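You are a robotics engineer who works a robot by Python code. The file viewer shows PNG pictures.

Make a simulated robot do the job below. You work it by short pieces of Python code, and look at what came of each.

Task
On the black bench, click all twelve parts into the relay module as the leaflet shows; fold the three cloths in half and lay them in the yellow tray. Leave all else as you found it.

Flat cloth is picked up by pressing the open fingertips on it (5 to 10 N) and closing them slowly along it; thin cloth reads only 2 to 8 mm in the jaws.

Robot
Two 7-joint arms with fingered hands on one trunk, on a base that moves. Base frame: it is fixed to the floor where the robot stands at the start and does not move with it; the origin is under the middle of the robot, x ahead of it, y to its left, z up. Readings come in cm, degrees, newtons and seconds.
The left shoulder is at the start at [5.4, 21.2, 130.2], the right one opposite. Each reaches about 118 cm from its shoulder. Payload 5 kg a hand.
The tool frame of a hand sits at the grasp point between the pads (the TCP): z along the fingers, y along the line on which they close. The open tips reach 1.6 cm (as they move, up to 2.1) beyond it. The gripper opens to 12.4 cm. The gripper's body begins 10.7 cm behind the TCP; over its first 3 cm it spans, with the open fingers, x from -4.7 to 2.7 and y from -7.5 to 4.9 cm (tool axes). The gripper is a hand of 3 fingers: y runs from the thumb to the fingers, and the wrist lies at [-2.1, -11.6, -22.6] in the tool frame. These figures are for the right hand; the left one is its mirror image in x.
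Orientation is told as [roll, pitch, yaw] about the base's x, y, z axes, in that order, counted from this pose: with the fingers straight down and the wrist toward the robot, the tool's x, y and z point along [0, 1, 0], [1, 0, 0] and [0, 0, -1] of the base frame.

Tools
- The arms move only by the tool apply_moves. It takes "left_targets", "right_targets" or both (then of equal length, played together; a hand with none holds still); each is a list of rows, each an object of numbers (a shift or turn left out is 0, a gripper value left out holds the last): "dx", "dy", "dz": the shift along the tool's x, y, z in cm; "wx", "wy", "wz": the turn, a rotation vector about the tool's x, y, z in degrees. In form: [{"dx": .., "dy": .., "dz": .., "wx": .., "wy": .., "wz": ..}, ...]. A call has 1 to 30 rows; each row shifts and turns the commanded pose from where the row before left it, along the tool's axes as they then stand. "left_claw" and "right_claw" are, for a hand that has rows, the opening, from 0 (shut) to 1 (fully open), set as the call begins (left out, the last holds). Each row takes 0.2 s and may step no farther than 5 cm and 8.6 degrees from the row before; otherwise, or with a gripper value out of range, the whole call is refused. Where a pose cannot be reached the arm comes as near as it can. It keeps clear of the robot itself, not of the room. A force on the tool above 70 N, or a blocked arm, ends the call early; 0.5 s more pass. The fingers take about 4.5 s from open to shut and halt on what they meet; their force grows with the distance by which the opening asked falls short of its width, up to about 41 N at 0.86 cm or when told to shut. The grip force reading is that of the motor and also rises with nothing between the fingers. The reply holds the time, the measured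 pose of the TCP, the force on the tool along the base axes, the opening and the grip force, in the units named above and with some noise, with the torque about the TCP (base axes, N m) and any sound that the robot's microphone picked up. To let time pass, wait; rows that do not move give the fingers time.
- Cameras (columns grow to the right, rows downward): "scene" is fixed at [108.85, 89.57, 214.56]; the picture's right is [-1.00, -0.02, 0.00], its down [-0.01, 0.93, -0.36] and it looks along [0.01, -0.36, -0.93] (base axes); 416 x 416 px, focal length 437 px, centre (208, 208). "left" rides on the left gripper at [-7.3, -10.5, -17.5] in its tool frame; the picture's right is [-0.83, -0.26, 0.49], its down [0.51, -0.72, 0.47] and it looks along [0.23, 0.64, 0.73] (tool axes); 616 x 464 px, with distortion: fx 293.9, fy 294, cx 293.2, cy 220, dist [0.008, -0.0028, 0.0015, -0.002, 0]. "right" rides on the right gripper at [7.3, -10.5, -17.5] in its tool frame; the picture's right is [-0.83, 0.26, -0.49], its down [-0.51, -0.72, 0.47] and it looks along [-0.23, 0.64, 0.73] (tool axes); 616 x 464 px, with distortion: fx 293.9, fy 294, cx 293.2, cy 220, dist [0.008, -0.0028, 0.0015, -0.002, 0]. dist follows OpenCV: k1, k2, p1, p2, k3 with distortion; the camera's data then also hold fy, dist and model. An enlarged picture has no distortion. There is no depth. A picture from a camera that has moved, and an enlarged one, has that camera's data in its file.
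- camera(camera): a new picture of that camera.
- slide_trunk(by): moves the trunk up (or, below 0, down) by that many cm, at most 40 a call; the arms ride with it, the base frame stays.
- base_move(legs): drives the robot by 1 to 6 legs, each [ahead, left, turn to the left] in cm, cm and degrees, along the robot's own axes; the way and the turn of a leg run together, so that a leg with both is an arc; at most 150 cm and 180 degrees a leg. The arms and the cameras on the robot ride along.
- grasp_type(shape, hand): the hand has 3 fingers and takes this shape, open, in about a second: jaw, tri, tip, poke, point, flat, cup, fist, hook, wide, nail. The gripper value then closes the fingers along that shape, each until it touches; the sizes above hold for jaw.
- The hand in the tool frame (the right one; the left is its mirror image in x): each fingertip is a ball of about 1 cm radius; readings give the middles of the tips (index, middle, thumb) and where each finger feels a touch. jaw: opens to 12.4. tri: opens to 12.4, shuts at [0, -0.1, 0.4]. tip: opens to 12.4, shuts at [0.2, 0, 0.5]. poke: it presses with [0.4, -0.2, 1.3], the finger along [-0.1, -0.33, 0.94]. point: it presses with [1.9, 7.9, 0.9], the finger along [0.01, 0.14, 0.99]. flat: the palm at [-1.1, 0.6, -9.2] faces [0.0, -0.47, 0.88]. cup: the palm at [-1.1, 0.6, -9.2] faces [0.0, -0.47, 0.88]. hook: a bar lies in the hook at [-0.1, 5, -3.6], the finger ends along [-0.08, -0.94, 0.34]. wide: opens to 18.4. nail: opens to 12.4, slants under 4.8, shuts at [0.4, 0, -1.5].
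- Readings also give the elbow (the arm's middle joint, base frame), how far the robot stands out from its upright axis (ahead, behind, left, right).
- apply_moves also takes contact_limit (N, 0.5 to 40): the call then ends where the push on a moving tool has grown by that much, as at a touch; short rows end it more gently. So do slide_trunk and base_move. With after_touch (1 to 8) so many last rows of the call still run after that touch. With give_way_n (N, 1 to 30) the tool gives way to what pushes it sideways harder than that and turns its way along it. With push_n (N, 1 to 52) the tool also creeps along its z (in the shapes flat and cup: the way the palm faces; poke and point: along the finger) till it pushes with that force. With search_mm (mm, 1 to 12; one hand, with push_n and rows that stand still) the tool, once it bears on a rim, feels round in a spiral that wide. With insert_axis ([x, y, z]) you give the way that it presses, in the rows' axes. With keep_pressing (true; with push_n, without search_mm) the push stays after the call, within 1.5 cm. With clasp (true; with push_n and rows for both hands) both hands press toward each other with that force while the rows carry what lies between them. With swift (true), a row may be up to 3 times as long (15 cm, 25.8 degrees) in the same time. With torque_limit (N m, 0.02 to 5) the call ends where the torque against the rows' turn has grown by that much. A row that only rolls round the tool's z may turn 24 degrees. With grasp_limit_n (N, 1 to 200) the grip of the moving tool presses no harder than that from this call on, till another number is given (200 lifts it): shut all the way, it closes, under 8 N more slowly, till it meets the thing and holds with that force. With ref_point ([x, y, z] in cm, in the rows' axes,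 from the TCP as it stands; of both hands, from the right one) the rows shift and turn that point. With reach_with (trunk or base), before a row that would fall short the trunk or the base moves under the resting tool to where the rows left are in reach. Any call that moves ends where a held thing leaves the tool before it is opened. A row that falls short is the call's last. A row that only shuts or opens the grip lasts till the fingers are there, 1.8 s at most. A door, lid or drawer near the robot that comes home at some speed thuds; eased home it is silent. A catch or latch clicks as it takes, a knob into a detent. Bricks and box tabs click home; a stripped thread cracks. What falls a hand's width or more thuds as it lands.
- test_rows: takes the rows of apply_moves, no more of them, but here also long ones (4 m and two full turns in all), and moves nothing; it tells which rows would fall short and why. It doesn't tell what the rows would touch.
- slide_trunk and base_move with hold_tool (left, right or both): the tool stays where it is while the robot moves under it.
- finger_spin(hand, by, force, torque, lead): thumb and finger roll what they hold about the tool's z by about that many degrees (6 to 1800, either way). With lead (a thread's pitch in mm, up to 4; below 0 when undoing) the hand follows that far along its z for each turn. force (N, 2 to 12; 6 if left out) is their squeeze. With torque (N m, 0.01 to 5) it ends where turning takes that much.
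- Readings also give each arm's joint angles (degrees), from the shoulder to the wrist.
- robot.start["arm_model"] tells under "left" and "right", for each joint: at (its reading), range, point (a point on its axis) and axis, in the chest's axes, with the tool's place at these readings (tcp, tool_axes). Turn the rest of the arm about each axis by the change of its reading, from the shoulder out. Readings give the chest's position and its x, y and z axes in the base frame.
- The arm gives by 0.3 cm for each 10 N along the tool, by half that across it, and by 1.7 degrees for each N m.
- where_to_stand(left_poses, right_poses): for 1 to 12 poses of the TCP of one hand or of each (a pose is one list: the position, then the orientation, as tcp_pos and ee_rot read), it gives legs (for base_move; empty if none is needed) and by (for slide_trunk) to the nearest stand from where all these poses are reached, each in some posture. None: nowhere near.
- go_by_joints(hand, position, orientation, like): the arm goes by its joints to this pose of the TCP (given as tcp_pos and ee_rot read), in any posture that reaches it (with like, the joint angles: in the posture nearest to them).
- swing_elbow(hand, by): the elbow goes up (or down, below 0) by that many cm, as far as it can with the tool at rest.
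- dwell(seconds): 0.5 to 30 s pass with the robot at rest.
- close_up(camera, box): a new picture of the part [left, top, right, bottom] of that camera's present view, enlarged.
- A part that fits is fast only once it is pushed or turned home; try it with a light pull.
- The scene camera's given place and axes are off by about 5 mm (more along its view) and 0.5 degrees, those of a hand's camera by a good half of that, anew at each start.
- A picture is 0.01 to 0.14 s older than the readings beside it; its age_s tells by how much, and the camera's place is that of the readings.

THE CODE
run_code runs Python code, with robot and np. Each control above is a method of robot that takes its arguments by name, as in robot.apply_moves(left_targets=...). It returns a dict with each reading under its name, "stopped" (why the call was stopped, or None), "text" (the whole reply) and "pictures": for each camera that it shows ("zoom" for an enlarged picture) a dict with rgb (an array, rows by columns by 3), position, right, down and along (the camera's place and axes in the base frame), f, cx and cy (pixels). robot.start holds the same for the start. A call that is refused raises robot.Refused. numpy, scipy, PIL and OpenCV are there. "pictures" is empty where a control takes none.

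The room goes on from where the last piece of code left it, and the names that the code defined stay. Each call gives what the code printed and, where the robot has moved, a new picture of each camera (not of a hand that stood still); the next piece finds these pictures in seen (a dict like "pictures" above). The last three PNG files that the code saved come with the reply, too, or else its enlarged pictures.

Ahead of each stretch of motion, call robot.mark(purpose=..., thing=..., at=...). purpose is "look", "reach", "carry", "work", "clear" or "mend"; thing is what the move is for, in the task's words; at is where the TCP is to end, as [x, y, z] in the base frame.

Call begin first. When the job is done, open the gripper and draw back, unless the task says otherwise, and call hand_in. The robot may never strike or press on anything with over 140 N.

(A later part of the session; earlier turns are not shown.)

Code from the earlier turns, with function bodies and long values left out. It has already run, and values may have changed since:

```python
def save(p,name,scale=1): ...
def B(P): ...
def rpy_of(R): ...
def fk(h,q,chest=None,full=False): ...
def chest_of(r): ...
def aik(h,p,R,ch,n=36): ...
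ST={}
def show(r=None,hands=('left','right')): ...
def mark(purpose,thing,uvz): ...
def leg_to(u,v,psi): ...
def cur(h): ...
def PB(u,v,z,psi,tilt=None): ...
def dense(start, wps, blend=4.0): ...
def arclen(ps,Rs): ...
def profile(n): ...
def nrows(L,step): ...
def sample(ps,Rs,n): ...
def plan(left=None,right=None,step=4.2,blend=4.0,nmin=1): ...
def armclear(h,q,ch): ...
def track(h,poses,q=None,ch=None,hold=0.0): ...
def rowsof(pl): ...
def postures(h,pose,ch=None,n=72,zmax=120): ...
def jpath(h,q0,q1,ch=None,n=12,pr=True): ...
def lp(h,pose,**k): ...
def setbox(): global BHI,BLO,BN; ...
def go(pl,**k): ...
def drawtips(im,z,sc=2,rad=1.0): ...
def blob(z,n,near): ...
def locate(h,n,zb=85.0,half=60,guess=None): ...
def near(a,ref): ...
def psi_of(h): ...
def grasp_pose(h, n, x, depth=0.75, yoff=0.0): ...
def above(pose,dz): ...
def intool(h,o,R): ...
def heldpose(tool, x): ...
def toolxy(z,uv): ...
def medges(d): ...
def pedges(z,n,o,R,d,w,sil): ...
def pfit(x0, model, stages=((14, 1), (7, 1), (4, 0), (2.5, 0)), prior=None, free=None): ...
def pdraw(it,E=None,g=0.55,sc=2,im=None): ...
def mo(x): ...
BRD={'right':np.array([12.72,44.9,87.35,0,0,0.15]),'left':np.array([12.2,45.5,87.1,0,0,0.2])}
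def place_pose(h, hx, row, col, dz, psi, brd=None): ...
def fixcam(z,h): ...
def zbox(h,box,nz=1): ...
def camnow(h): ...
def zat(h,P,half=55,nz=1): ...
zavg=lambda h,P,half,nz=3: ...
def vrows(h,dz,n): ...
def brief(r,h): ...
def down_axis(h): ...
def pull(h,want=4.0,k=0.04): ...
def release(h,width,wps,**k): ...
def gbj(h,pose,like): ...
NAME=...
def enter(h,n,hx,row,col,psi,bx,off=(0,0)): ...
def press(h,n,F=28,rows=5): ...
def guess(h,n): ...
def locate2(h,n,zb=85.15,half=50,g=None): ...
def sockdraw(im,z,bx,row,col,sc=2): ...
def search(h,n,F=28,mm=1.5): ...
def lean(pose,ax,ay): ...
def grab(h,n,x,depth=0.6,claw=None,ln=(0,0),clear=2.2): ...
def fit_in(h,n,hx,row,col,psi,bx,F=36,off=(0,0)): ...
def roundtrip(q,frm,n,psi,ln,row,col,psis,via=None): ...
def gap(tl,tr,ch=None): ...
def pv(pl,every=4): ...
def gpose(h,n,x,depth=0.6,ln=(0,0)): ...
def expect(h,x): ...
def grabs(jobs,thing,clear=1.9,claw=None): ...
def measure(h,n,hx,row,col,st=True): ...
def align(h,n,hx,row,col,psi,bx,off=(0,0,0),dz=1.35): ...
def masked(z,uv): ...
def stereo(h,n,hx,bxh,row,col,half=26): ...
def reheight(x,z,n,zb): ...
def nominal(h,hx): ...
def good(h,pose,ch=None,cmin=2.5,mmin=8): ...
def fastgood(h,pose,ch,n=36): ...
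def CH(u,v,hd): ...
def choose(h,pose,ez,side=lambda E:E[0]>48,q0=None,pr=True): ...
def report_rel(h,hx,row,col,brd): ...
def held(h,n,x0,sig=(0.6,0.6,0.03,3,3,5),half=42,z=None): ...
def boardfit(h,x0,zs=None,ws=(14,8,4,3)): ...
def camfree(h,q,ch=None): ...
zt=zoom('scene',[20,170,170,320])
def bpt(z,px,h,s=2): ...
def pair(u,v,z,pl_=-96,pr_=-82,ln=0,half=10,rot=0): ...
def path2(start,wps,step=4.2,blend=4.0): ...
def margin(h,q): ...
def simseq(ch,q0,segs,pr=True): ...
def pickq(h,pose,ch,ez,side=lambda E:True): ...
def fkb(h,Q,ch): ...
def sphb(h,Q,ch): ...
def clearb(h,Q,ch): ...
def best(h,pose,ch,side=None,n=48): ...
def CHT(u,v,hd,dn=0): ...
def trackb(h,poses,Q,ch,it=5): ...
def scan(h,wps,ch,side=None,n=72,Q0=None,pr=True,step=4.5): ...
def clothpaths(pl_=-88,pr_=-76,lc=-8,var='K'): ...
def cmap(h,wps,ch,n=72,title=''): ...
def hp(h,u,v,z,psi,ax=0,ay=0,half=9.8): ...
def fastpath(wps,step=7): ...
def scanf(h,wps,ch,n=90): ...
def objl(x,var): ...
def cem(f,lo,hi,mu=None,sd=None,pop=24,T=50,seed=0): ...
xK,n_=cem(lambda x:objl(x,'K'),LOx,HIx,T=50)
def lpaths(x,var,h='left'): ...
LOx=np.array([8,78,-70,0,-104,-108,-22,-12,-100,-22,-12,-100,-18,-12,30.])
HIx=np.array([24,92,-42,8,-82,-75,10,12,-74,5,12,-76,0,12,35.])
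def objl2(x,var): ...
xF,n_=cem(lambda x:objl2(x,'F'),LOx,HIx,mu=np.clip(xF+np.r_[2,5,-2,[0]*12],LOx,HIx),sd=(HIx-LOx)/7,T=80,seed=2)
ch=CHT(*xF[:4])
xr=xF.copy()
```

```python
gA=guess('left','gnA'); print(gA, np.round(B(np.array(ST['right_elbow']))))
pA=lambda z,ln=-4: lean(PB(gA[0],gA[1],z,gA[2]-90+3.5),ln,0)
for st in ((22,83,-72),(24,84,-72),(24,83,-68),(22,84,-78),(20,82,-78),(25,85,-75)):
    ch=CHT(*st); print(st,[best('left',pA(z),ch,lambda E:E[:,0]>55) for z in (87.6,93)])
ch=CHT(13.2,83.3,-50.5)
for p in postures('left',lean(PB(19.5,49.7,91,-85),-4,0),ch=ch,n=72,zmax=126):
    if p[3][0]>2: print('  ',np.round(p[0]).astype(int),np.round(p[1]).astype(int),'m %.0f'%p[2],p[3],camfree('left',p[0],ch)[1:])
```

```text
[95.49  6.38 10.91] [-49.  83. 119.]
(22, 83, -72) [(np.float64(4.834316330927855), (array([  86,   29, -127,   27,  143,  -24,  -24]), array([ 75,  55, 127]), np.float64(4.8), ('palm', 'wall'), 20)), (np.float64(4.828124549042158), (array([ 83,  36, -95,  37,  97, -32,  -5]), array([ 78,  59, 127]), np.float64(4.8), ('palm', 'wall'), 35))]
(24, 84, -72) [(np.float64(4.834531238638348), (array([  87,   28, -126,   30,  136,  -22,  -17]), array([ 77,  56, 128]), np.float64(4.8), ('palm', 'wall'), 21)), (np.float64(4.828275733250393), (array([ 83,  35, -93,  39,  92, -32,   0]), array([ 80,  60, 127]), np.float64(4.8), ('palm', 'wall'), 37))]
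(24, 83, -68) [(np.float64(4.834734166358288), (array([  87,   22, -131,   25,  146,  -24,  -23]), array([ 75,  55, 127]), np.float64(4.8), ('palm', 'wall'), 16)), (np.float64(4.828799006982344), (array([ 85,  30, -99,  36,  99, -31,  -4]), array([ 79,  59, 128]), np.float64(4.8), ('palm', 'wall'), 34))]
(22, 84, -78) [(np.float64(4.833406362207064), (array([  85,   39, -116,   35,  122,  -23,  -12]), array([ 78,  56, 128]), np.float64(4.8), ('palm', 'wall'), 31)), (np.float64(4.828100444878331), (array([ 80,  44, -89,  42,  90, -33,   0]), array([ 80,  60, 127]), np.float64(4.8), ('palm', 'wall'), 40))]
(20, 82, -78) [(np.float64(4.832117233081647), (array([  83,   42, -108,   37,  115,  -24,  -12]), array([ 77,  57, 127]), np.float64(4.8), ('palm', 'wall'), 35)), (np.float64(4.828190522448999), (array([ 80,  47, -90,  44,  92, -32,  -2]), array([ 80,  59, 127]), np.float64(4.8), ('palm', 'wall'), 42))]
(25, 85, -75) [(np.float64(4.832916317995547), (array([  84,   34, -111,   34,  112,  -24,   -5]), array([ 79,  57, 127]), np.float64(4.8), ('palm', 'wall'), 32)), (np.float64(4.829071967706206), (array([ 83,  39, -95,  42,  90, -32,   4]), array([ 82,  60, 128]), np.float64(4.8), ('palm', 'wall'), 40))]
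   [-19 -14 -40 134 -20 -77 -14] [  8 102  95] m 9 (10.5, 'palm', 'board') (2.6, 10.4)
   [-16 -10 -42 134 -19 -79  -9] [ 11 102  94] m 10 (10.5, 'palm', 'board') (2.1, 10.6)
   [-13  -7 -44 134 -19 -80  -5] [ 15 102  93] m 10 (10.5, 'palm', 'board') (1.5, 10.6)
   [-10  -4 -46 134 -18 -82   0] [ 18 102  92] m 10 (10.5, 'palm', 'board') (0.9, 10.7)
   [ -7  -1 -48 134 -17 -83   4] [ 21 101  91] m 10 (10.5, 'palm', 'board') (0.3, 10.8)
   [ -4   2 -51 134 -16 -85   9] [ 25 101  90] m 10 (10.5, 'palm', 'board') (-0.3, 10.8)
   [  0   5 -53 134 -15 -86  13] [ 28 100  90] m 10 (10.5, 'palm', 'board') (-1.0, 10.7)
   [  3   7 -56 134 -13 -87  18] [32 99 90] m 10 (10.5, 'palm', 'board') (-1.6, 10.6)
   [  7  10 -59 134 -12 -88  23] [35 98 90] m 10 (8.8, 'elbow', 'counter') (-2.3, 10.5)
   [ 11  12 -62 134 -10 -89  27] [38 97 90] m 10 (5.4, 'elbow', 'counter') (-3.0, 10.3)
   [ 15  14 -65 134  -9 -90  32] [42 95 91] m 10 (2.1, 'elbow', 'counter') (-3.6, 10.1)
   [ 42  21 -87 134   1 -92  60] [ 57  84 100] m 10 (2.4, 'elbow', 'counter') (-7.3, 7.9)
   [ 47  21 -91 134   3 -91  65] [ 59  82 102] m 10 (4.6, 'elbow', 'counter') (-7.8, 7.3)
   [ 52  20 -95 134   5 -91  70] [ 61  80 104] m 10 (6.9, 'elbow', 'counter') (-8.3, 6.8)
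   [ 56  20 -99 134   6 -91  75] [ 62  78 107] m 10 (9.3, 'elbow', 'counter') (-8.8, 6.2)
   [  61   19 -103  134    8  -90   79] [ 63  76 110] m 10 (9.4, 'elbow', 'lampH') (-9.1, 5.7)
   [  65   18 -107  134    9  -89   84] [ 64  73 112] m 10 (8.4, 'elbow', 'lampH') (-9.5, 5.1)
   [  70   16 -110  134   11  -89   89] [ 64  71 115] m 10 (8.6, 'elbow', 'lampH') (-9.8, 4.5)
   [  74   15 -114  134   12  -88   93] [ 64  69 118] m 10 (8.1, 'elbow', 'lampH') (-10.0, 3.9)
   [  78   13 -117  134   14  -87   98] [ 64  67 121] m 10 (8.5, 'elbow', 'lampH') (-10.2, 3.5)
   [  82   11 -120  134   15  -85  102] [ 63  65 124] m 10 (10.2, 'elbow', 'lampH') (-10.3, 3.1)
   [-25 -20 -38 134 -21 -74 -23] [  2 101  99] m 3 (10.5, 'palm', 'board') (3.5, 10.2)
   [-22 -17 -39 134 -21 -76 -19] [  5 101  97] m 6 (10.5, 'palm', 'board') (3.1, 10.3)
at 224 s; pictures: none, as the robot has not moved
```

```python
print('bench back edge',bpt(zt,(5,90),85),bpt(zt,(240,3),85))
ch=CHT(21,83,-76)
up=above(cur('left'),6); qu=track('left',plan(left=[up],step=2)['left'])[-1][0]
hv=lean(PB(gA[0],gA[1]+1.5,92.5,gA[2]-90+3.5),-8,0)
for p in postures('left',hv,ch=ch,n=24,zmax=126):
    print('  ',np.round(p[0]).astype(int),np.round(p[1]).astype(int),'m %.0f'%p[2],p[3],camfree('left',p[0],ch)[1:],jpath('left',qu,p[0],ch,pr=False))
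q=pickq('left',hv,ch,110,lambda E:E[0]>68); jpath('left',qu,q,ch,n=11)
p_,R_,pts=fk('right',ST['right_joint angles'],ch); print('right',B(p_),armclear('right',ST['right_joint angles'],ch))
```

```text
bench back edge [105.8  -0.3  85. ] [91.6 -0.5 85. ]
   [ 54  27  -2  49  33 -54 -19] [ 71  60 111] m 47 (7.1, 'palm', 'wall') (1.4, 10.7) (-4.6, 'wrist', 'shelf')
   [ 55  33 -16  49  43 -50 -13] [ 74  62 113] m 47 (7.1, 'palm', 'wall') (0.4, 10.7) (-4.6, 'wrist', 'shelf')
   [ 58  38 -32  49  53 -46  -7] [ 77  63 115] m 47 (5.9, 'upper', 'lampH') (-0.6, 10.7) (-4.6, 'wrist', 'shelf')
   [ 63  43 -49  49  63 -40  -2] [ 79  64 119] m 47 (4.6, 'upper', 'lampH') (-1.4, 10.7) (-2.7, 'wrist', 'shelf')
   [ 70  46 -67  49  73 -34   2] [ 81  64 122] m 47 (4.1, 'upper', 'lampH') (-2.1, 10.5) (0.7, 'fore', 'shelf')
   [ 80   0  92  49 -36 -53 -69] [ 57  44 124] m 23 (1.9, 'fore', 'shelf') (4.2, 9.9) (-4.5, 'palm', 'shelf')
   [ 74   1  78  49 -26 -57 -62] [ 57  46 120] m 24 (2.9, 'fore', 'shelf') (4.5, 9.8) (-4.6, 'wrist', 'shelf')
   [ 69   3  65  49 -16 -59 -55] [ 57  48 116] m 26 (4.2, 'fore', 'shelf') (4.5, 9.8) (-4.6, 'wrist', 'shelf')
   [ 64   6  51  49  -6 -60 -48] [ 59  50 113] m 29 (5.7, 'fore', 'shelf') (4.3, 9.9) (-4.6, 'wrist', 'shelf')
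   [ 59  10  38  49   4 -60 -41] [ 61  53 111] m 33 (7.1, 'palm', 'wall') (3.9, 10.0) (-4.6, 'wrist', 'shelf')
   [ 56  15  25  49  14 -59 -33] [ 64  55 110] m 38 (7.1, 'palm', 'wall') (3.2, 10.3) (-4.6, 'wrist', 'shelf')
   [ 54  21  12  49  24 -57 -26] [ 67  58 110] m 44 (7.1, 'palm', 'wall') (2.3, 10.5) (-4.6, 'wrist', 'shelf')
    [15.2 41.5 95.5] [  1.  -6. -61.] el [ 59.  47. 119.] (12.4, 'palm', 'relays')
    [14.8 32.3 99. ] [  1.  -7. -61.] el [ 60.  47. 118.] (16.1, 'palm', 'shelf')
    [ 17.1  23.1 102.9] [  0.  -8. -61.] el [ 60.  48. 117.] (8.6, 'palm', 'shelf')
    [ 22.4  14.6 106.6] [ -0.  -8. -61.] el [ 61.  49. 116.] (2.3, 'palm', 'shelf')
    [ 30.2   7.3 109.5] [ -0.  -9. -60.] el [ 62.  50. 116.] (-4.5, 'palm', 'shelf')
    [ 40.3   1.8 111.1] [ -0.  -9. -59.] el [ 63.  51. 115.] (-4.6, 'wrist', 'shelf')
    [ 51.8  -1.6 111. ] [ -1.  -9. -58.] el [ 64.  52. 114.] (-4.6, 'wrist', 'shelf')
    [ 64.   -2.5 109. ] [ -1.  -9. -56.] el [ 65.  54. 113.] (-4.6, 'wrist', 'shelf')
    [ 75.8  -1.1 105.1] [ -0.  -9. -55.] el [ 66.  55. 112.] (-4.6, 'wrist', 'shelf')
    [86.6  2.5 99.5] [ -0.  -9. -54.] el [ 67.  57. 111.] (0.8, 'cam', 'shelf')
    [95.5  7.9 92.5] [  0.  -8. -52.] el [ 68.  59. 110.] (7.1, 'palm', 'wall')
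right [-11.62  36.39  96.41] (19.1, 'palm', 'relays')
at 224 s; pictures: none, as the robot has not moved
```

```python
p0,R0x,_=fk('left',qu,ch); st0=(p0,R0x)
wps=[st0,lean(PB(50,33,96,-80),-8,0),lean(PB(90,27,95,-76),-8,0),hv]
scan('left',wps,ch,Q0=np.array([qu]))
d=dense(wps[0],wps[1:],6); ps=sample(*d,nrows(arclen(*d)[-1],4.5)); tr=track('left',ps,qu,ch)
for i in range(0,len(ps),3): print(np.round(B(ps[i][0])),np.round(tr[i][0]),np.round(tr[i][1]),tr[i][3])
print(np.round(tr[-1][0]),np.round(tr[-1][1]),tr[-1][3])
mid=lean(PB(92,24,95,-76),-8,0)
q=pickq('left',mid,ch,106,lambda E:E[0]>68); jpath('left',qu,q,ch,n=9)
```

```text
[17. 41. 95.] [  76.   14. -105.  130.   21. -103.  105.] [ 60.  47. 120.] (12.4, 'palm', 'relays')
[28. 38. 96.] [  80.   30. -106.  134.   19.  -93.  102.] [ 72.  53. 124.] (13.8, 'palm', 'relays')
[40. 35. 96.] [  83.   46. -108.  133.   18.  -79.   96.] [ 81.  62. 128.] (4.5, 'upper', 'lampH')
[53. 33. 96.] [  87.   60. -109.  128.   20.  -63.   89.] [ 87.  72. 132.] (-2.6, 'elbow', 'lampU4')
[66. 31. 96.] [  90.   69. -110.  119.   25.  -48.   79.] [ 89.  79. 134.] (-6.0, 'upper', 'lampH')
[79. 29. 95.] [  93.   73. -112.  107.   35.  -35.   66.] [ 89.  82. 135.] (-6.0, 'upper', 'lampH')
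[90. 24. 95.] [  97.   69. -117.   88.   55.  -23.   48.] [ 89.  78. 136.] (-6.0, 'upper', 'lampH')
[94. 12. 93.] [  94.   52. -120.   61.   89.  -17.   20.] [ 84.  65. 134.] (1.8, 'upper', 'lampH')
[  89.   46. -112.   49.  102.  -20.    3.] [ 81.  61. 131.] (5.1, 'upper', 'lampH')
    [15.2 41.5 95.5] [  1.  -6. -61.] el [ 59.  47. 119.] (12.4, 'palm', 'relays')
    [15.8 35.7 96.9] [ -1.  -1. -62.] el [ 61.  50. 116.] (14.0, 'palm', 'relays')
    [19.4 29.4 98. ] [ -4.   2. -62.] el [ 64.  53. 113.] (10.1, 'palm', 'shelf')
    [26.1 23.5 98.4] [ -6.   3. -62.] el [ 66.  57. 110.] (3.8, 'palm', 'shelf')
    [35.7 18.8 98. ] [ -8.   4. -61.] el [ 68.  61. 108.] (2.7, 'wrist', 'shelf')
    [47.8 16.  97. ] [ -9.   2. -60.] el [ 71.  65. 107.] (0.9, 'wrist', 'shelf')
    [61.7 15.8 95.8] [ -8.  -0. -58.] el [ 73.  70. 106.] (2.2, 'wrist', 'shelf')
    [76.7 18.4 94.9] [ -5.  -4. -55.] el [ 75.  75. 105.] (5.7, 'upper', 'lampH')
    [92. 24. 95.] [  0.  -8. -53.] el [ 77.  80. 106.] (4.5, 'upper', 'lampH')
at 224 s; pictures: none, as the robot has not moved
```

```python
def jclear(h,q0,q1,ch,n=15):
    Q=np.array(q0)+np.linspace(0,1,n)[:,None]*(np.array(q1)-np.array(q0)); c,nm,E=clearb(h,Q,ch); p=B(fkb(h,Q,ch)[0]); i=c.argmin(); return c[i],nm[i],p[:,2].min()
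res=[]
for stn in ((21,83,-76),(20,84,-78),(19,83,-80)):
  ch=CHT(*stn)
  for (mu,mv) in ((78,36),(84,32),(84,38),(90,32),(78,42),(70,38)):
    for ps_ in (-76,-50):
      mid=lean(PB(mu,mv,95,ps_),-8,0)
      for ez in (101,102.5,104,106):
        try: q=pickq('left',mid,ch,ez,lambda E:E[0]>62)
        except: continue
        a=jclear('left',qu,q,ch); s,_,qe=scan('left',[mid,lean(PB(92,22,95,-76),-8,0),hv],ch,Q0=np.array([q]),pr=False)
        res.append((round(min(a[0],s),1),round(a[0],1),a[1],round(a[2],1),round(s,1),stn,mu,mv,ps_,ez))
res.sort(reverse=True)
for r_ in res[:14]: print(*r_)
```

```text
5.0 5.0 ('wrist', 'shelf') 92.6 5.3 (19, 83, -80) 90 32 -76 106
4.8 5.2 ('upper', 'lampH') 93.1 4.8 (20, 84, -78) 90 32 -76 106
4.8 4.8 ('elbow', 'counter') 93.7 5.0 (20, 84, -78) 84 32 -76 104
4.6 5.1 ('elbow', 'counter') 93.8 4.6 (21, 83, -76) 84 32 -76 104
4.4 4.7 ('upper', 'lampH') 93.2 4.4 (21, 83, -76) 90 32 -76 106
4.3 4.3 ('palm', 'shelf') 94.1 6.1 (21, 83, -76) 90 32 -76 104
4.3 4.3 ('palm', 'shelf') 93.6 6.4 (19, 83, -80) 90 32 -76 104
4.2 4.2 ('palm', 'shelf') 94.0 6.6 (20, 84, -78) 90 32 -76 104
4.0 4.0 ('elbow', 'counter') 94.6 5.2 (21, 83, -76) 84 32 -76 102.5
4.0 4.0 ('elbow', 'counter') 93.3 5.6 (19, 83, -80) 84 32 -76 104
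4.0 4.0 ('elbow', 'counter') 92.6 4.0 (21, 83, -76) 84 38 -76 106
3.8 5.3 ('upper', 'lampH') 93.4 3.8 (21, 83, -76) 84 32 -76 106
3.8 4.9 ('elbow', 'counter') 92.3 3.8 (19, 83, -80) 84 32 -76 106
3.8 3.8 ('elbow', 'counter') 94.5 5.1 (20, 84, -78) 84 32 -76 102.5
at 224 s; pictures: none, as the robot has not moved
```

```python
up=above(cur('left'),7)
mark('clear',NAME['gnB'],B(up[0]))
r=release('left',2.2,[up],step=2.8)
leg=leg_to(20,83.5,-78.5); print(leg)
chn=CHT(20,83.5,-78.5); mark('reach',NAME['gnA'],B(fk('left',ST['left_joint angles'],chn)[0]))
r=robot.base_move(legs=[leg]); show(r,['left','right']); print(r['text'][-600:])
```

```text
t 226.7 stopped None
  >> left joints allow a turn about the tool's z of: [110.0, -50.0]
  left tcpB [ 9.81 49.62 96.43] rpy [1.0, -5.5, -60.3] psi -83.5 F [0.0, 0.4, -0.2] w 2.22 g 0.0 
     q [76.1, 12.4, -103.7, 129.6, 22.1, -104.9, 105.5] elbowB [ 53.45  55.34 119.5 ]
  robotB [14.83 91.09] -75.1 chest [ 14.49  92.33 137.92] pitch 7.5 [54.0, 26.0, 37.0, 73.0] [-56.1, 0.3]
   (15.5, 'palm', 'relays')
[8.572344382190936, 3.2957165694003905, -3.4000000000000057]
t 228.5 stopped None
  left tcpB [12.56 42.46 96.45] rpy [1.1, -5.5, -63.6] psi -86.8 F [-0.1, 0.2, -0.2] w 2.22 g 0.1 
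     q [76.1, 12.4, -103.7, 129.5, 22.1, -104.8, 105.4] elbowB [ 56.55  45.53 119.5 ]
  right tcpB [-14.57  38.43  96.2 ] rpy [-0.1, -0.1, 12.2] psi -11.0 F [-0.1, -0.3, 0.1] w 2.35 g 0.0 
     q [-27.1, 62.2, 25.9, 121.6, 94.4, -69.2, -55.5] elbowB [-44.6   78.88 118.6 ]
  robotB [20.2  83.32] -78.1 chest [ 19.71  84.9  137.91] pitch 7.4 [54.0, 26.0, 37.0, 73.0] [-56.1, 0.3]

right_ee_rot: [-0.1, -0.1, 12.2]
right_ft_force: [-0.1, -0.3, 0.1]
right_ft_torque: [0.04, -0.02, 0.03]
right_width: 2.35
right_grip_force: 0.0
right_shape: tip
right_fingertips: [[0.16, 2.01, 0.52], [-1.34, -0.47, -5.65], [-0.03, -2.22, 0.21]]
right_joint angles: [-27.1, 62.2, 25.9, 121.6, 94.4, -69.2, -55.5]
right_elbow: [0.8, 47.11, 118.6]
trunk travel left (down, up): [-56.1, 0.3]
robot x, y, heading: [58.61, 76.72, -54.9]
stands out: [54.0, 26.0, 37.0, 73.0]
chest position: [57.54, 77.98, 137.91]
chest axes: [[0.567, -0.8135, -0.1293], [0.8204, 0.5718, 0.0003], [0.0737, -0.1063, 0.9916]]
at 228 s; pictures: scene, right, left
```

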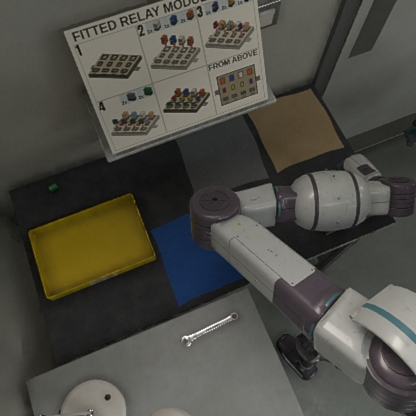

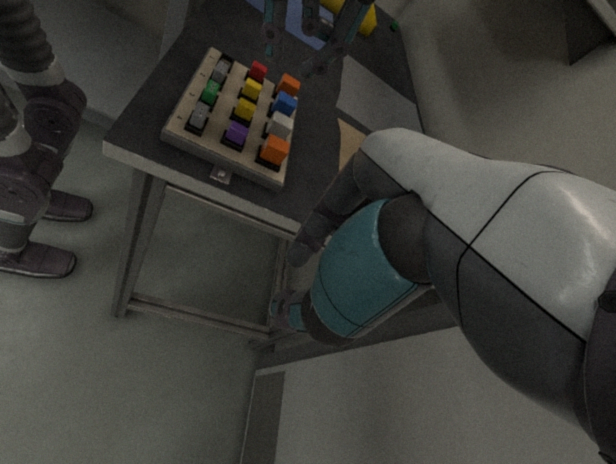

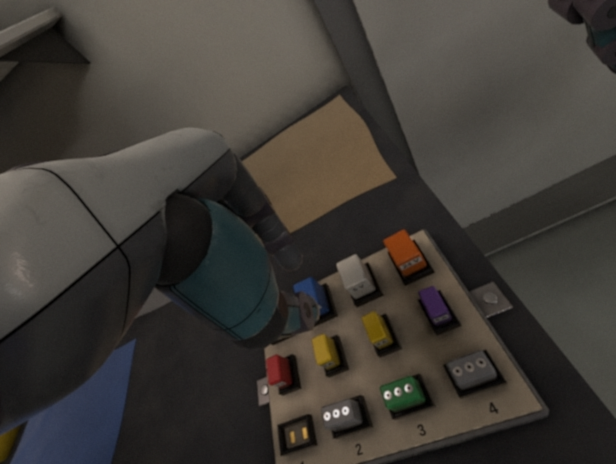

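```python
bx,zb_,im=boardfit('left',BRD['left'],ws=(18,10,5,3)); save(im,'a.png',0.6)
ch=chest_of(ST); q0=ST['left_joint angles']
for mu,mv in ((90,32),(88,33),(90,34)):
  mid=lean(PB(mu,mv,95.5,-76),-8,0)
  for ez in (104,105,106):
    q=pickq('left',mid,ch,ez,lambda E:E[0]>62); a=jclear('left',q0,q,ch); s,_,qe=scan('left',[mid,lean(PB(93,22,95,-76),-8,0),hv],ch,Q0=np.array([q]),pr=False)
    print(mu,mv,ez,np.round(q),a,s)
```

```text
left board [12.01 45.06 86.77  1.33 -0.38  0.8 ] 390 271 0.58 11
90 32 104 [ 13.  43.  12.  97.  44. -64.  -1.] (np.float64(3.478903415708345), ('palm', 'shelf'), np.float64(94.47664611915982)) 6.3024971847883275
90 32 105 [ 13.  45.  10.  97.  45. -63.   0.] (np.float64(4.31904333238151), ('palm', 'shelf'), np.float64(93.986468274965)) 5.433482510523806
90 32 106 [ 13.  47.   9.  97.  46. -62.   2.] (np.float64(4.996598801814756), ('upper', 'lampH'), np.float64(93.51273628010638)) 4.5429376501961904
88 33 104 [ 11.  44.  12. 101.  44. -64.   2.] (np.float64(4.21402756934218), ('palm', 'shelf'), np.float64(94.21740548200741)) 5.855449119229519
88 33 105 [ 10.  46.  10. 101.  44. -63.   3.] (np.float64(5.037027185318865), ('elbow', 'counter'), np.float64(93.7436402146422)) 4.971407299619518
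88 33 106 [ 10.  48.   9. 101.  45. -62.   5.] (np.float64(5.1278994710715065), ('upper', 'lampH'), np.float64(93.28663914682593)) 4.0970217383901595
90 34 104 [ 10.  44.  14. 100.  45. -65.  -2.] (np.float64(3.925477084608925), ('palm', 'shelf'), np.float64(94.17268022018504)) 6.306525437545709
90 34 105 [ 10.  45.  13. 100.  46. -63.   0.] (np.float64(4.767888802845576), ('palm', 'shelf'), np.float64(93.68175563904629)) 5.430081660795523
90 34 106 [  9.  47.  12. 100.  47. -62.   2.] (np.float64(5.265049463113331), ('elbow', 'counter'), np.float64(93.20706966308353)) 4.562598152434386
at 228 s; pictures: a.png
```

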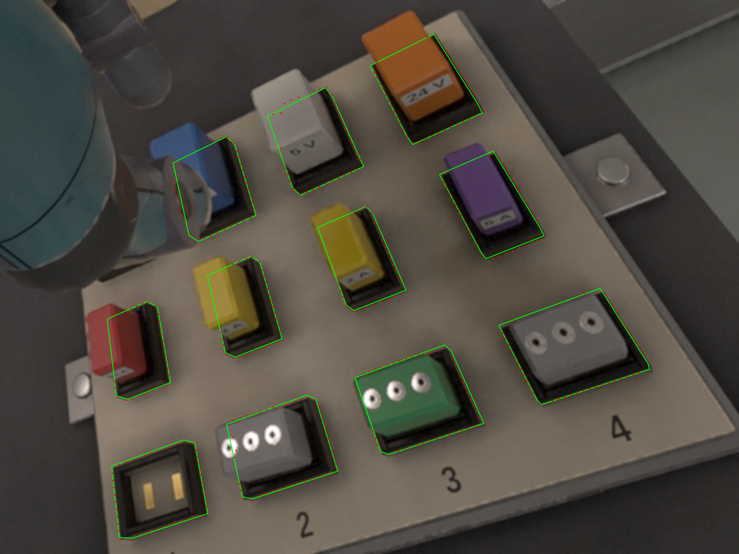

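```python
mid=lean(PB(88.5,33,95.5,-76),-8,0); q=pickq('left',mid,ch,105,lambda E:E[0]>62); print(jclear('left',q0,q,ch))
hv=lean(PB(gA[0],gA[1]+2.0,92.0,gA[2]-90+3.5),-8,0)
mark('reach',NAME['gnA'],B(hv[0]))
r=gbj('left',mid,q)
pl=plan(left=[lean(PB(93,21,95,-76),-8,0),hv],step=4.2,blend=5); tr=track('left',pl['left']); cmin=min(t[3] for t in tr); print(cmin)
if cmin[0]>3.2 and not r['stopped']:
    r=go(pl)
    x,z,im=locate2('left','gnA',zb=85.15,half=40); save(im,'a.png',0.8)
```

```text
(np.float64(5.165866946872415), ('elbow', 'counter'), np.float64(93.64770409911625))
t 233.2 stopped None
  left tcpB [88.46 33.02 95.55] rpy [0.1, -8.0, -52.9] psi -76.1 F [-0.2, 0.4, -0.1] w 2.22 g 0.1 
     q [10.1, 46.6, 10.1, 100.6, 45.0, -62.3, 3.5] elbowB [ 76.4   89.35 105.49]
  robotB [20.19 83.31] -78.1 chest [ 19.75  84.81 137.95] pitch 7.4 [68.0, 26.0, 66.0, 73.0] [-56.1, 0.3]
   (5.1, 'upper', 'lampH')
(4.2, 'upper', 'lampH')
t 235.4 stopped None
  >> left joints allow a turn about the tool's z of: [30.0, -90.0]
  left tcpB [95.55  8.4  91.97] rpy [-0.1, -7.7, -52.3] psi -75.5 F [-0.1, 0.4, 0.0] w 2.22 g 0.0 
     q [53.2, 33.5, -10.4, 48.1, 41.7, -51.2, -15.5] elbowB [ 72.59  61.71 112.08]
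  robotB [20.19 83.31] -78.1 chest [ 19.75  84.81 137.94] pitch 7.4 [94.0, 26.0, 66.0, 73.0] [-56.1, 0.3]
   left (7.6, 'palm', 'wall') tips [[-0.17, 1.99, 0.5], [1.24, -0.56, -5.65], [-0.06, -2.19, 0.42]]
gnA left at [95.41  6.44 11.39 85.06] 116 115 0.13 sd [0.01 0.01 0.16 0.03] guess [95.49  6.38 10.91]
at 235 s; pictures: scene, left, a.png
```

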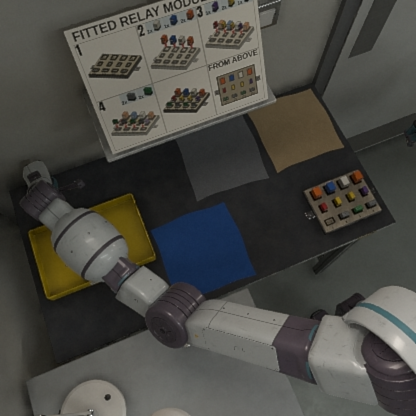

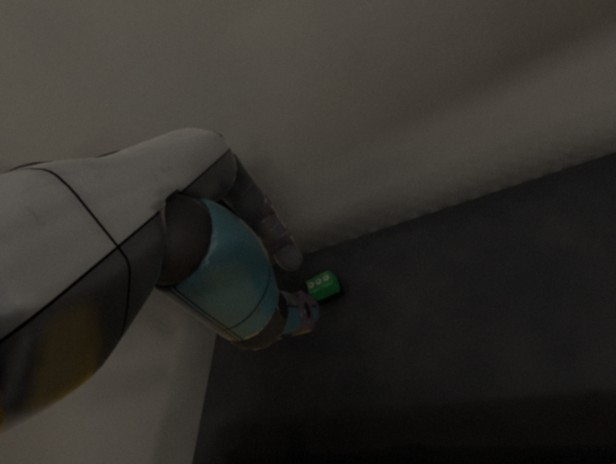

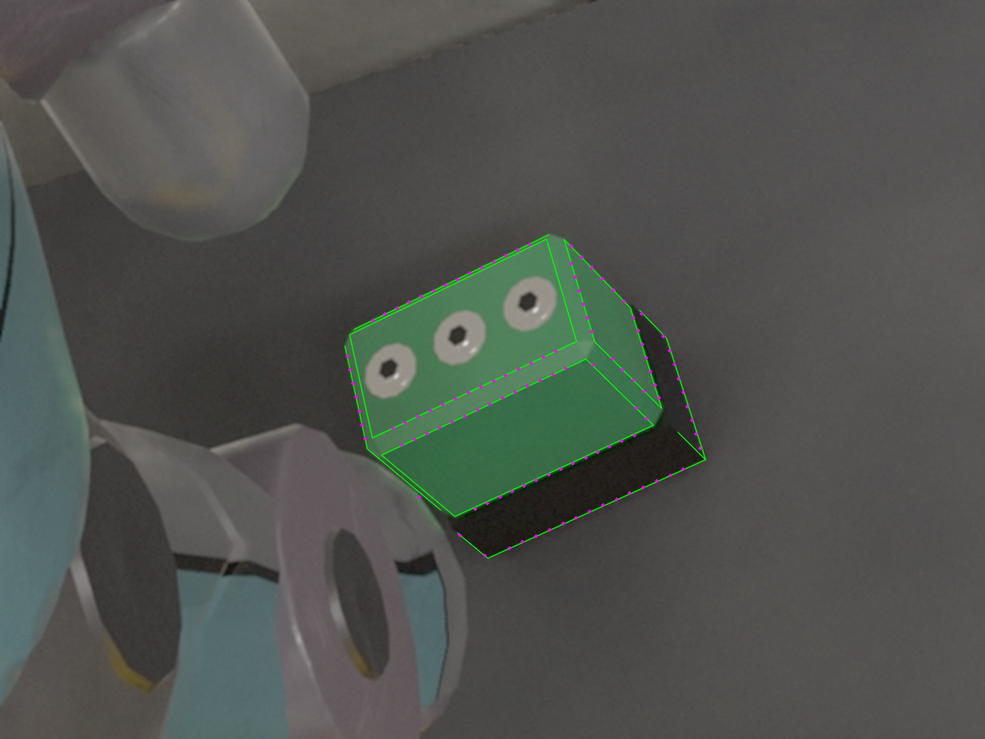

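```python
x=reheight(x,z,'gnA',85.06)
H=grabs({'left':('gnA',x,0.55,(-6,0))},NAME['gnA'],clear=2.2,claw=2.6/12.4); hL=H['left']
```

```text
clearance left (5.4, 'palm', 'wall')
t 238.7 stopped: None | []
   tcp [95.49  6.44 87.42] [0.0, -6.3, -51.8] F [-0.1, 0.4, 0.0] [-0.09, 0.35, 0.11] T [-0.05, -0.01, 0.0] w 0.77 g 41.0 touch [[-0.26, 0.79, 0.42], None, [0.11, -0.54, 0.38]]
expected [-0.08 -0.27  2.34] [ 6.3 -0.2  5. ]
left gnA in hand [ 0.02 -0.17  2.34  5.88  0.05 15.62] 64 54 0.24 sd [0.01 0.02 0.03 0.29 0.09 0.25]
at 239 s; pictures: scene, left, left.png
```

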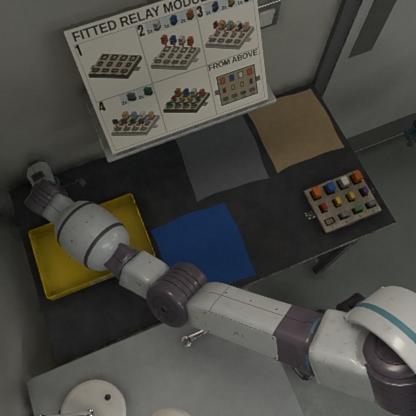

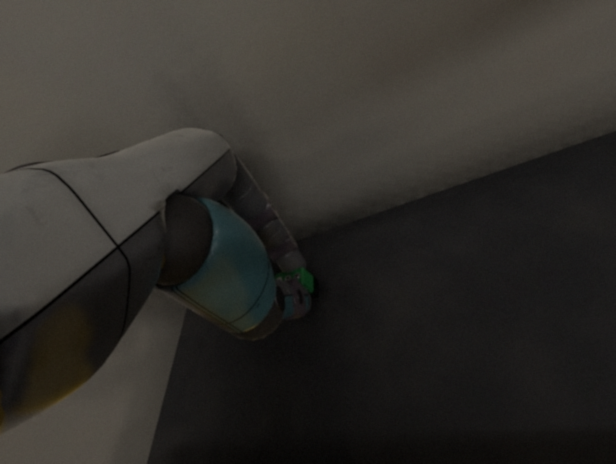

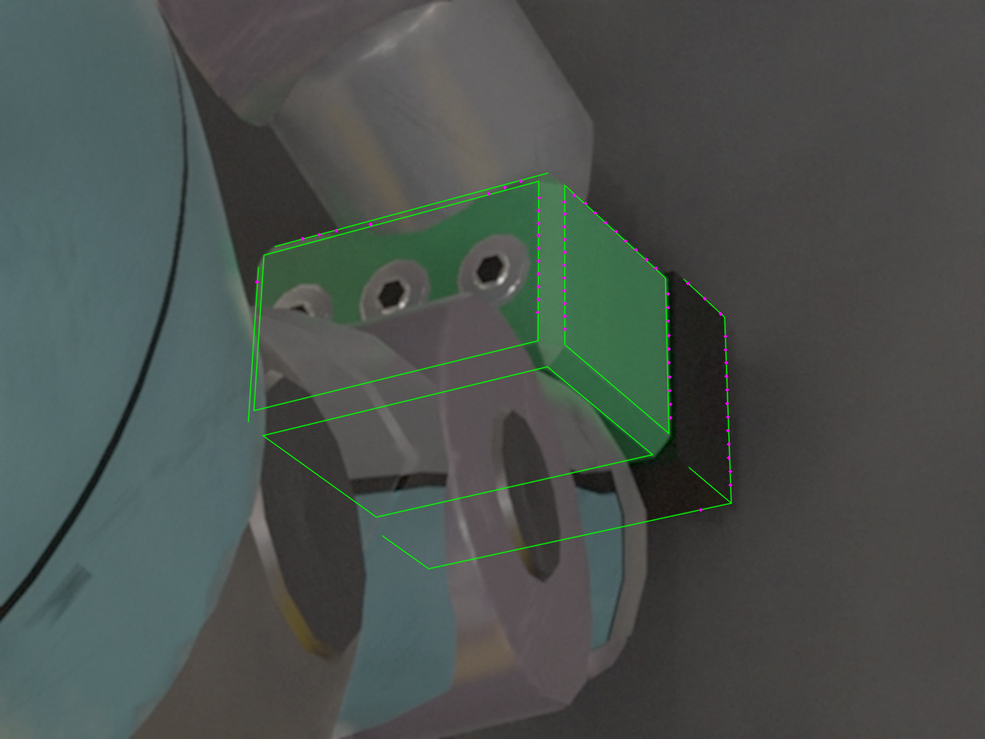

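```python
STAND=(13.2,83.3,-50.5); chc=CHT(*STAND); ch=chest_of(ST)
hS=hL.copy(); hS[5]=4.5; hS[0]=-0.12; hS[3]=4.5
pL=place_pose('left',hS,2,1,2.2,-90); print(np.round(B(pL[0]),2),np.round(rpy_of(pL[1]),1))
qS=pickq('left',above(pL,5),chc,110,lambda E:E[0]>50); print(np.round(qS),armclear('left',qS,chc))
pq,Rq,pts=fk('left',qS,ch); print(np.round(B(pq),1),np.round(rpy_of(Rq),1),np.round(B(pts[3])))
c=cur('left'); mid=lean(PB(87,33,96,-76),-8,0)
pl=plan(left=[above(c,2.5),lean(PB(95,10,93.5,-75),-7,0),lean(PB(93,21,95.5,-76),-8,0),mid],step=4.2,blend=2.5); pv(pl,every=2); qm=track('left',pl['left'])[-1][0]
print(jclear('left',qm,qS,ch)); jpath('left',qm,qS,ch,n=9)
```

```text
[19.54 49.46 91.02] [ -0.5  -5.1 -62. ]
[ 61.  18. -98. 138.  11. -94.  77.] (9.2, 'elbow', 'lampH')
[ 9.8 50.7 95.9] [ -0.6  -5.  -89.8] [ 60.  53. 110.]
left 10 rows; worst (3.8, 'upper', 'lampH')
    [95.5  6.5 88.8] [ 58  30 -12  37  41 -47 -20] el [ 71  58 114] err 0.0 (5.4, 'palm', 'wall')
    [94.8 10.8 93.5] [ 49  36 -10  57  41 -55 -11] el [ 74  65 111] err 0.0 (7.3, 'upper', 'lampH')
    [93.5 18.5 95. ] [ 36  42  -5  75  43 -59  -5] el [ 76  74 108] err 0.0 (3.8, 'upper', 'lampH')
    [90.6 25.9 95.7] [ 23  46   1  90  44 -61   1] el [ 77  82 106] err 0.0 (4.2, 'upper', 'lampH')
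    [87.6 31.8 96. ] [ 12  47   8 101  44 -62   5] el [ 77  88 106] err 0.0 (4.6, 'upper', 'lampH')
    [87. 33. 96.] [ 10  47   9 103  44 -63   6] el [ 77  90 106] err 0.0 (4.7, 'upper', 'lampH')
every row is in reach
(np.float64(4.751360706129577), ('elbow', 'counter'), np.float64(92.85634476751822))
    [87. 33. 96.] [  0.  -8. -53.] el [ 77.  90. 106.] (4.7, 'upper', 'lampH')
    [73.3 28.6 93.5] [ -4.  -5. -57.] el [ 75.  85. 104.] (6.2, 'elbow', 'counter')
    [59.5 26.3 92.8] [ -6.  -2. -62.] el [ 73.  81. 103.] (5.0, 'elbow', 'counter')
    [46.3 26.1 93.3] [ -8.  -1. -67.] el [ 71.  76. 102.] (4.4, 'elbow', 'counter')
    [34.4 28.3 94.5] [ -8.  -1. -72.] el [ 69.  71. 102.] (4.6, 'elbow', 'counter')
    [24.4 32.3 95.7] [ -7.  -1. -77.] el [ 66.  66. 103.] (5.5, 'elbow', 'counter')
    [16.8 37.9 96.5] [ -5.  -2. -81.] el [ 64.  61. 105.] (7.1, 'elbow', 'counter')
    [11.9 44.3 96.6] [ -3.  -4. -86.] el [ 62.  57. 107.] (9.5, 'elbow', 'counter')
    [ 9.8 50.7 95.9] [ -1.  -5. -90.] el [ 60.  53. 110.] (13.3, 'elbow', 'counter')
at 239 s; pictures: scene
```

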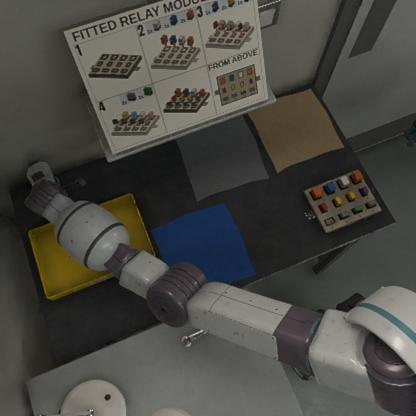

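```python
for d_ in ((0,0,0),(-0.7,1.2,0),(0,1.5,-1),(0.5,2,-1.5)):
    xx=xF.copy(); xx[:3]+=d_; print(np.round(xx[:3],1),objl2(xx,'F'), np.round(pickq('left',above(pL,5),CHT(*xx[:3]),110,lambda E:E[0]>50)))
STAND=(13.2,84.8,-51.5); chc=CHT(*STAND)
qS=pickq('left',above(pL,5),chc,110,lambda E:E[0]>50); pq,Rq,pts=fk('left',qS,ch)
mark('carry',NAME['gnA'],B(pL[0]))
r=go(pl)
a=jclear('left',ST['left_joint angles'],qS,chest_of(ST)); print(a, B(pq))
if a[0]>3.8 and a[2]>92.3 and not r['stopped']:
    r=gbj('left',(pq,Rq),qS)
```

```text
[ 13.2  83.3 -50.5] (np.float64(4.71191504150209), array([4.9, 5.4, 4.2, 4.2, 7.5])) [ 61.  18. -98. 138.  11. -94.  77.]
[ 12.5  84.5 -50.5] (np.float64(-20.983970444003376), array([-20. , -20. , -20. ,   4.2,   7.5])) [ 62.  19. -97. 137.  12. -93.  76.]
[ 13.2  84.8 -51.5] (np.float64(-20.98397078743184), array([-20. , -20. , -20. ,   4.2,   7.5])) [ 62.  18. -97. 136.  12. -93.  77.]
[ 13.7  85.3 -52. ] (np.float64(-20.983970504203942), array([-20. , -20. , -20. ,   4.2,   7.5])) [ 62.  18. -97. 136.  12. -94.  77.]
t 241.3 stopped None
  >> left joints allow a turn about the tool's z of: [190.0, -240.0]
  left tcpB [87.07 33.   96.03] rpy [0.0, -8.2, -52.8] psi -76.0 F [0.2, 0.4, 0.1] w 0.75 g 41.2 
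     q [9.6, 46.8, 9.7, 102.8, 44.3, -62.8, 5.6] elbowB [ 76.42  89.64 105.52]
  robotB [20.19 83.31] -78.1 chest [ 19.78  84.74 137.86] pitch 7.6 [67.0, 26.0, 66.0, 73.0] [-56.1, 0.3]
   left (5.1, 'upper', 'lampH') tips [[-0.28, 1.31, 0.55], [1.24, -0.33, -6.98], [0.17, -1.29, 0.27]]
(np.float64(4.6026975809843576), ('elbow', 'counter'), np.float64(93.02185720838386)) [ 9.72 49.24 95.94]
t 245.7 stopped None
  left tcpB [ 9.72 49.25 95.96] rpy [-0.4, -5.0, -88.6] psi -111.8 F [0.1, 0.4, -0.3] w 0.75 g 41.2 
     q [61.6, 18.2, -96.8, 136.5, 11.6, -94.1, 76.7] elbowB [ 59.84  52.71 110.1 ]
  robotB [20.19 83.31] -78.1 chest [ 19.78  84.79 137.94] pitch 7.4 [48.0, 26.0, 41.0, 73.0] [-56.1, 0.3]
   (13.8, 'elbow', 'counter')
at 246 s; pictures: scene, left
```

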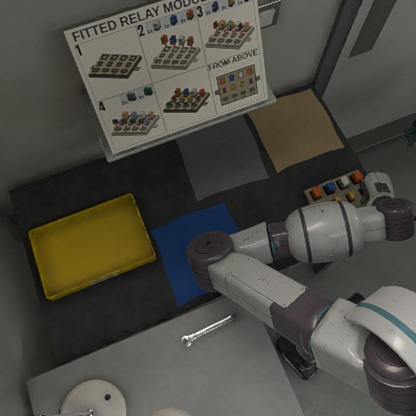

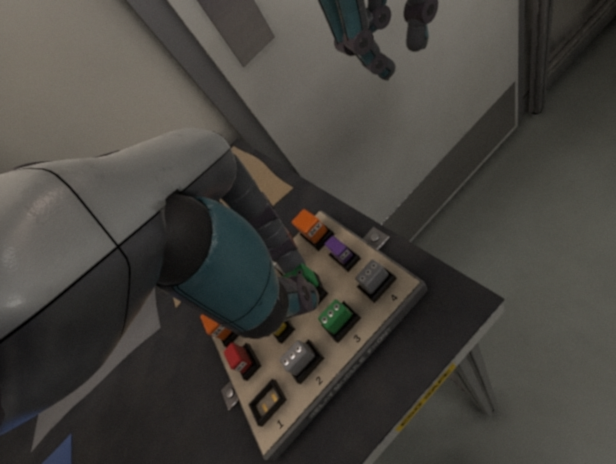

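```python
for st in ((13.2,83.3,-50.5),(14.5,83.5,-51.5),(15,84,-52),(14,83,-52),(15.5,84,-54)):
    xx=xF.copy(); xx[:3]=st; ch=CHT(*st); print(st,objl2(xx,'F'))
    print('   q4 at far pose',[np.round(aik('left',*hp('left',90,23.5,z_,-87.7,-24,3),ch,8)[0][0,3]) for z_ in (100.5,97)], 'socket q4',np.round(aik('left',*above(pL,2),ch,8)[0][0,3]), 'hand at',np.round(B(fk('left',ST['left_joint angles'],ch)[0]),1))
```

```text
(13.2, 83.3, -50.5) (np.float64(4.712151945326256), array([4.9, 5.4, 4.2, 4.2, 7.5]))
   q4 at far pose [np.float64(32.0), np.float64(26.0)] socket q4 136.0 hand at [20.2 48.2 96. ]
(14.5, 83.5, -51.5) (np.float64(4.692675384788593), array([4.2, 5.1, 4.2, 4.2, 7.5]))
   q4 at far pose [np.float64(39.0), np.float64(34.0)] socket q4 135.0 hand at [20.8 48.3 96. ]
(15, 84, -52) (np.float64(4.318462545579188), array([3.8, 4.9, 4.1, 4.2, 7.5]))
   q4 at far pose [np.float64(40.0), np.float64(36.0)] socket q4 135.0 hand at [21.  48.7 96. ]
(14, 83, -52) (np.float64(4.697515796746729), array([4.5, 5.1, 4.2, 4.2, 7.5]))
   q4 at far pose [np.float64(39.0), np.float64(35.0)] socket q4 136.0 hand at [20.  47.7 96. ]
(15.5, 84, -54) (np.float64(4.081444625200926), array([3.8, 4.4, 3.6, 4.2, 7.5]))
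   q4 at far pose [np.float64(45.0), np.float64(41.0)] socket q4 135.0 hand at [20.3 48.5 96. ]
at 246 s; pictures: none, as the robot has not moved
```

```python
STAND=(14.2,83.4,-51.8); leg=leg_to(*STAND); print(leg)
for t in (0.33,0.66,1):
    s_=np.array([20.19,83.31,-78.1])*(1-t)+np.array(STAND)*t; ch=CHT(*s_)
    print([ (np.round(B(fk(h,ST[h+'_joint angles'],ch)[0])),armclear(h,ST[h+'_joint angles'],ch)) for h in ('left','right')])
mark('carry',NAME['gnA'],B(pL[0]))
r=robot.base_move(legs=[leg]); show(r,['left','right'])
bx,zb_,im=boardfit('left',BRD['left'],ws=(18,10,5,3)); save(im,'a.png',0.6)
hL,z,im=held('left','gnA',hS,half=34); save(im,'b.png',0.7)
```

```text
[-2.6402373654121836, -5.439748834755264, 26.30000000000001]
[(array([13., 48., 96.]), (12.6, 'elbow', 'counter')), (array([-9., 33., 96.]), (17.8, 'palm', 'relays'))]
[(array([17., 48., 96.]), (12.6, 'elbow', 'counter')), (array([-3., 30., 96.]), (16.3, 'palm', 'relays'))]
[(array([20., 48., 96.]), (8.8, 'elbow', 'lampH')), (array([ 3., 28., 96.]), (16.4, 'palm', 'relays'))]
t 247.5 stopped None
  left tcpB [19.91 48.26 95.93] rpy [-0.4, -5.0, -62.3] psi -85.5 F [-0.1, 0.3, -0.2] w 0.77 g 41.2 
     q [61.6, 18.2, -96.7, 136.4, 11.7, -94.0, 76.7] elbowB [ 63.23  73.55 110.09]
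  right tcpB [ 2.96 27.77 96.16] rpy [-0.1, -0.1, 38.4] psi 15.2 F [0.0, 0.0, 0.2] w 2.35 g 0.0 
     q [-27.2, 62.2, 25.8, 121.6, 94.4, -69.2, -55.5] elbowB [-41.91  50.86 118.61]
  robotB [14.33 83.5 ] -51.8 chest [ 13.19  84.61 137.92] pitch 7.4 [48.0, 26.0, 41.0, 73.0] [-56.1, 0.3]
left board [12.15 45.12 86.69  0.58 -0.28  0.58] 413 381 0.16 12
left gnA in hand [-0.15 -0.15  2.35  3.61 -0.81  4.76] 85 68 0.22 sd [0.01 0.01 0.03 0.21 0.08 0.14]
at 248 s; pictures: scene, right, left, a.png, b.png
```

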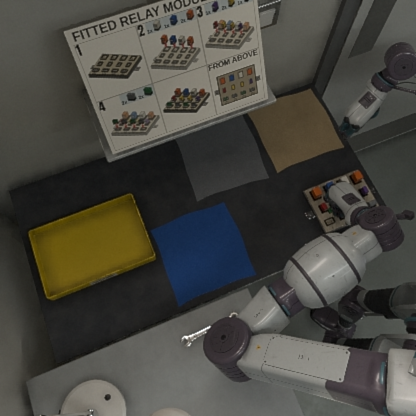

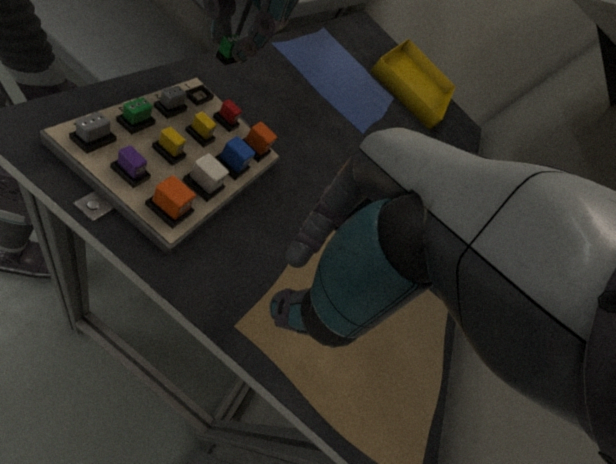

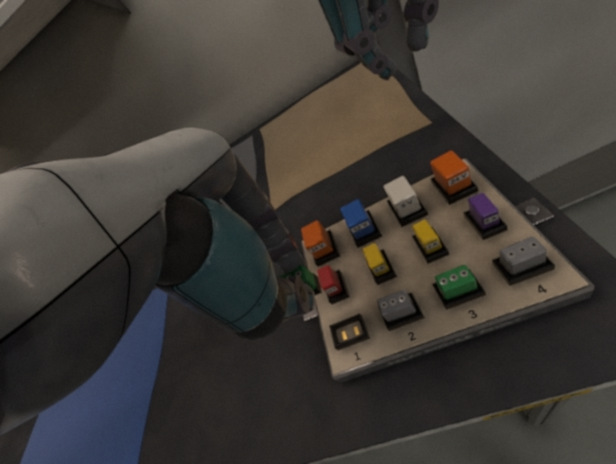

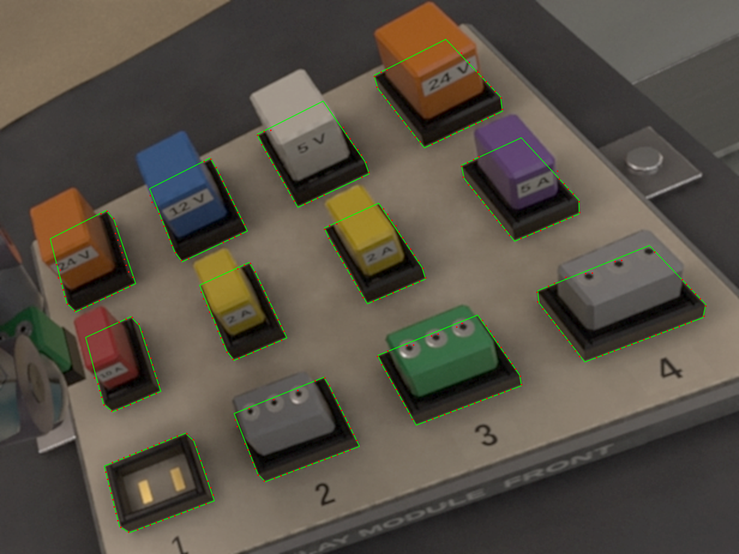

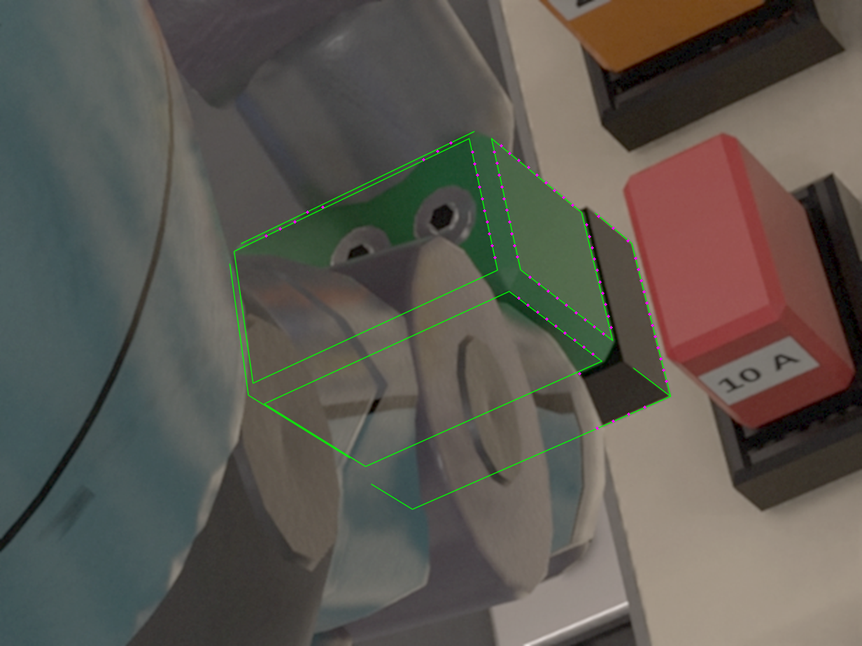

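```python
BRD['left']=bx; pL=place_pose('left',hL,2,1,2.0,-90); print(np.round(B(pL[0]),2))
pl=plan(left=[above(pL,2),pL],step=2.0,blend=1); pv(pl); r=go(pl)
hL,bx,off=measure('left','gnA',hL,2,1,st=False)
try:
    xs_,im=stereo('left','gnA',hL,bx,2,1,half=22); save(im,'c.png',0.7); print(xs_)
except Exception as e: print('stereo failed',e)
```

```text
[19.41 49.76 91.13]
left 4 rows; worst (9.5, 'elbow', 'lampH')
    [19.8 48.7 95.2] [ 61  18 -97 136  11 -94  77] el [ 63  74 110] err 0.0 (9.5, 'elbow', 'lampH')
    [19.4 49.8 91.1] [  59   18 -101  134    8  -94   78] el [ 62  75 108] err 0.0 (10.5, 'elbow', 'counter')
every row is in reach
t 248.7 stopped None
  >> left joints allow a turn about the tool's z of: [90.0, -30.0]
  left tcpB [19.43 49.76 91.1 ] rpy [0.9, -2.9, -61.3] psi -84.5 F [-0.3, 0.3, -0.2] w 0.77 g 40.6 
     q [58.6, 18.1, -100.6, 133.5, 8.1, -93.5, 77.8] elbowB [ 62.23  74.86 108.09]
  robotB [14.32 83.5 ] -51.7 chest [ 13.15  84.65 137.95] pitch 7.3 [46.0, 26.0, 41.0, 73.0] [-56.1, 0.3]
   left (10.4, 'elbow', 'counter') tips [[-0.28, 1.31, 0.55], [1.24, -0.33, -6.98], [0.03, -1.35, 0.35]]
left board [12.14 45.09 86.65  0.6  -0.1   0.46] 355 322 0.25 12
left gnA in hand [-0.15 -0.15  2.37  3.7  -0.93  4.78] 85 79 0.23 sd [0.01 0.02 0.03 0.22 0.08 0.13]
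underside rel. socket [0.02 0.05 2.02] lean (top toward u,v) deg [ 0.05 -0.24] yaw 0.3
right board [12.57 44.93 87.32  0.21 -0.52 -0.29] 349 329 0.14 12
stereo rel [0.02 0.06 2.02] [0.63 0.05 0.21] [84, 119] 158
[7.22 4.66 2.02 0.63 0.05 0.21]
at 249 s; pictures: scene, left, a.png, b.png, c.png
```

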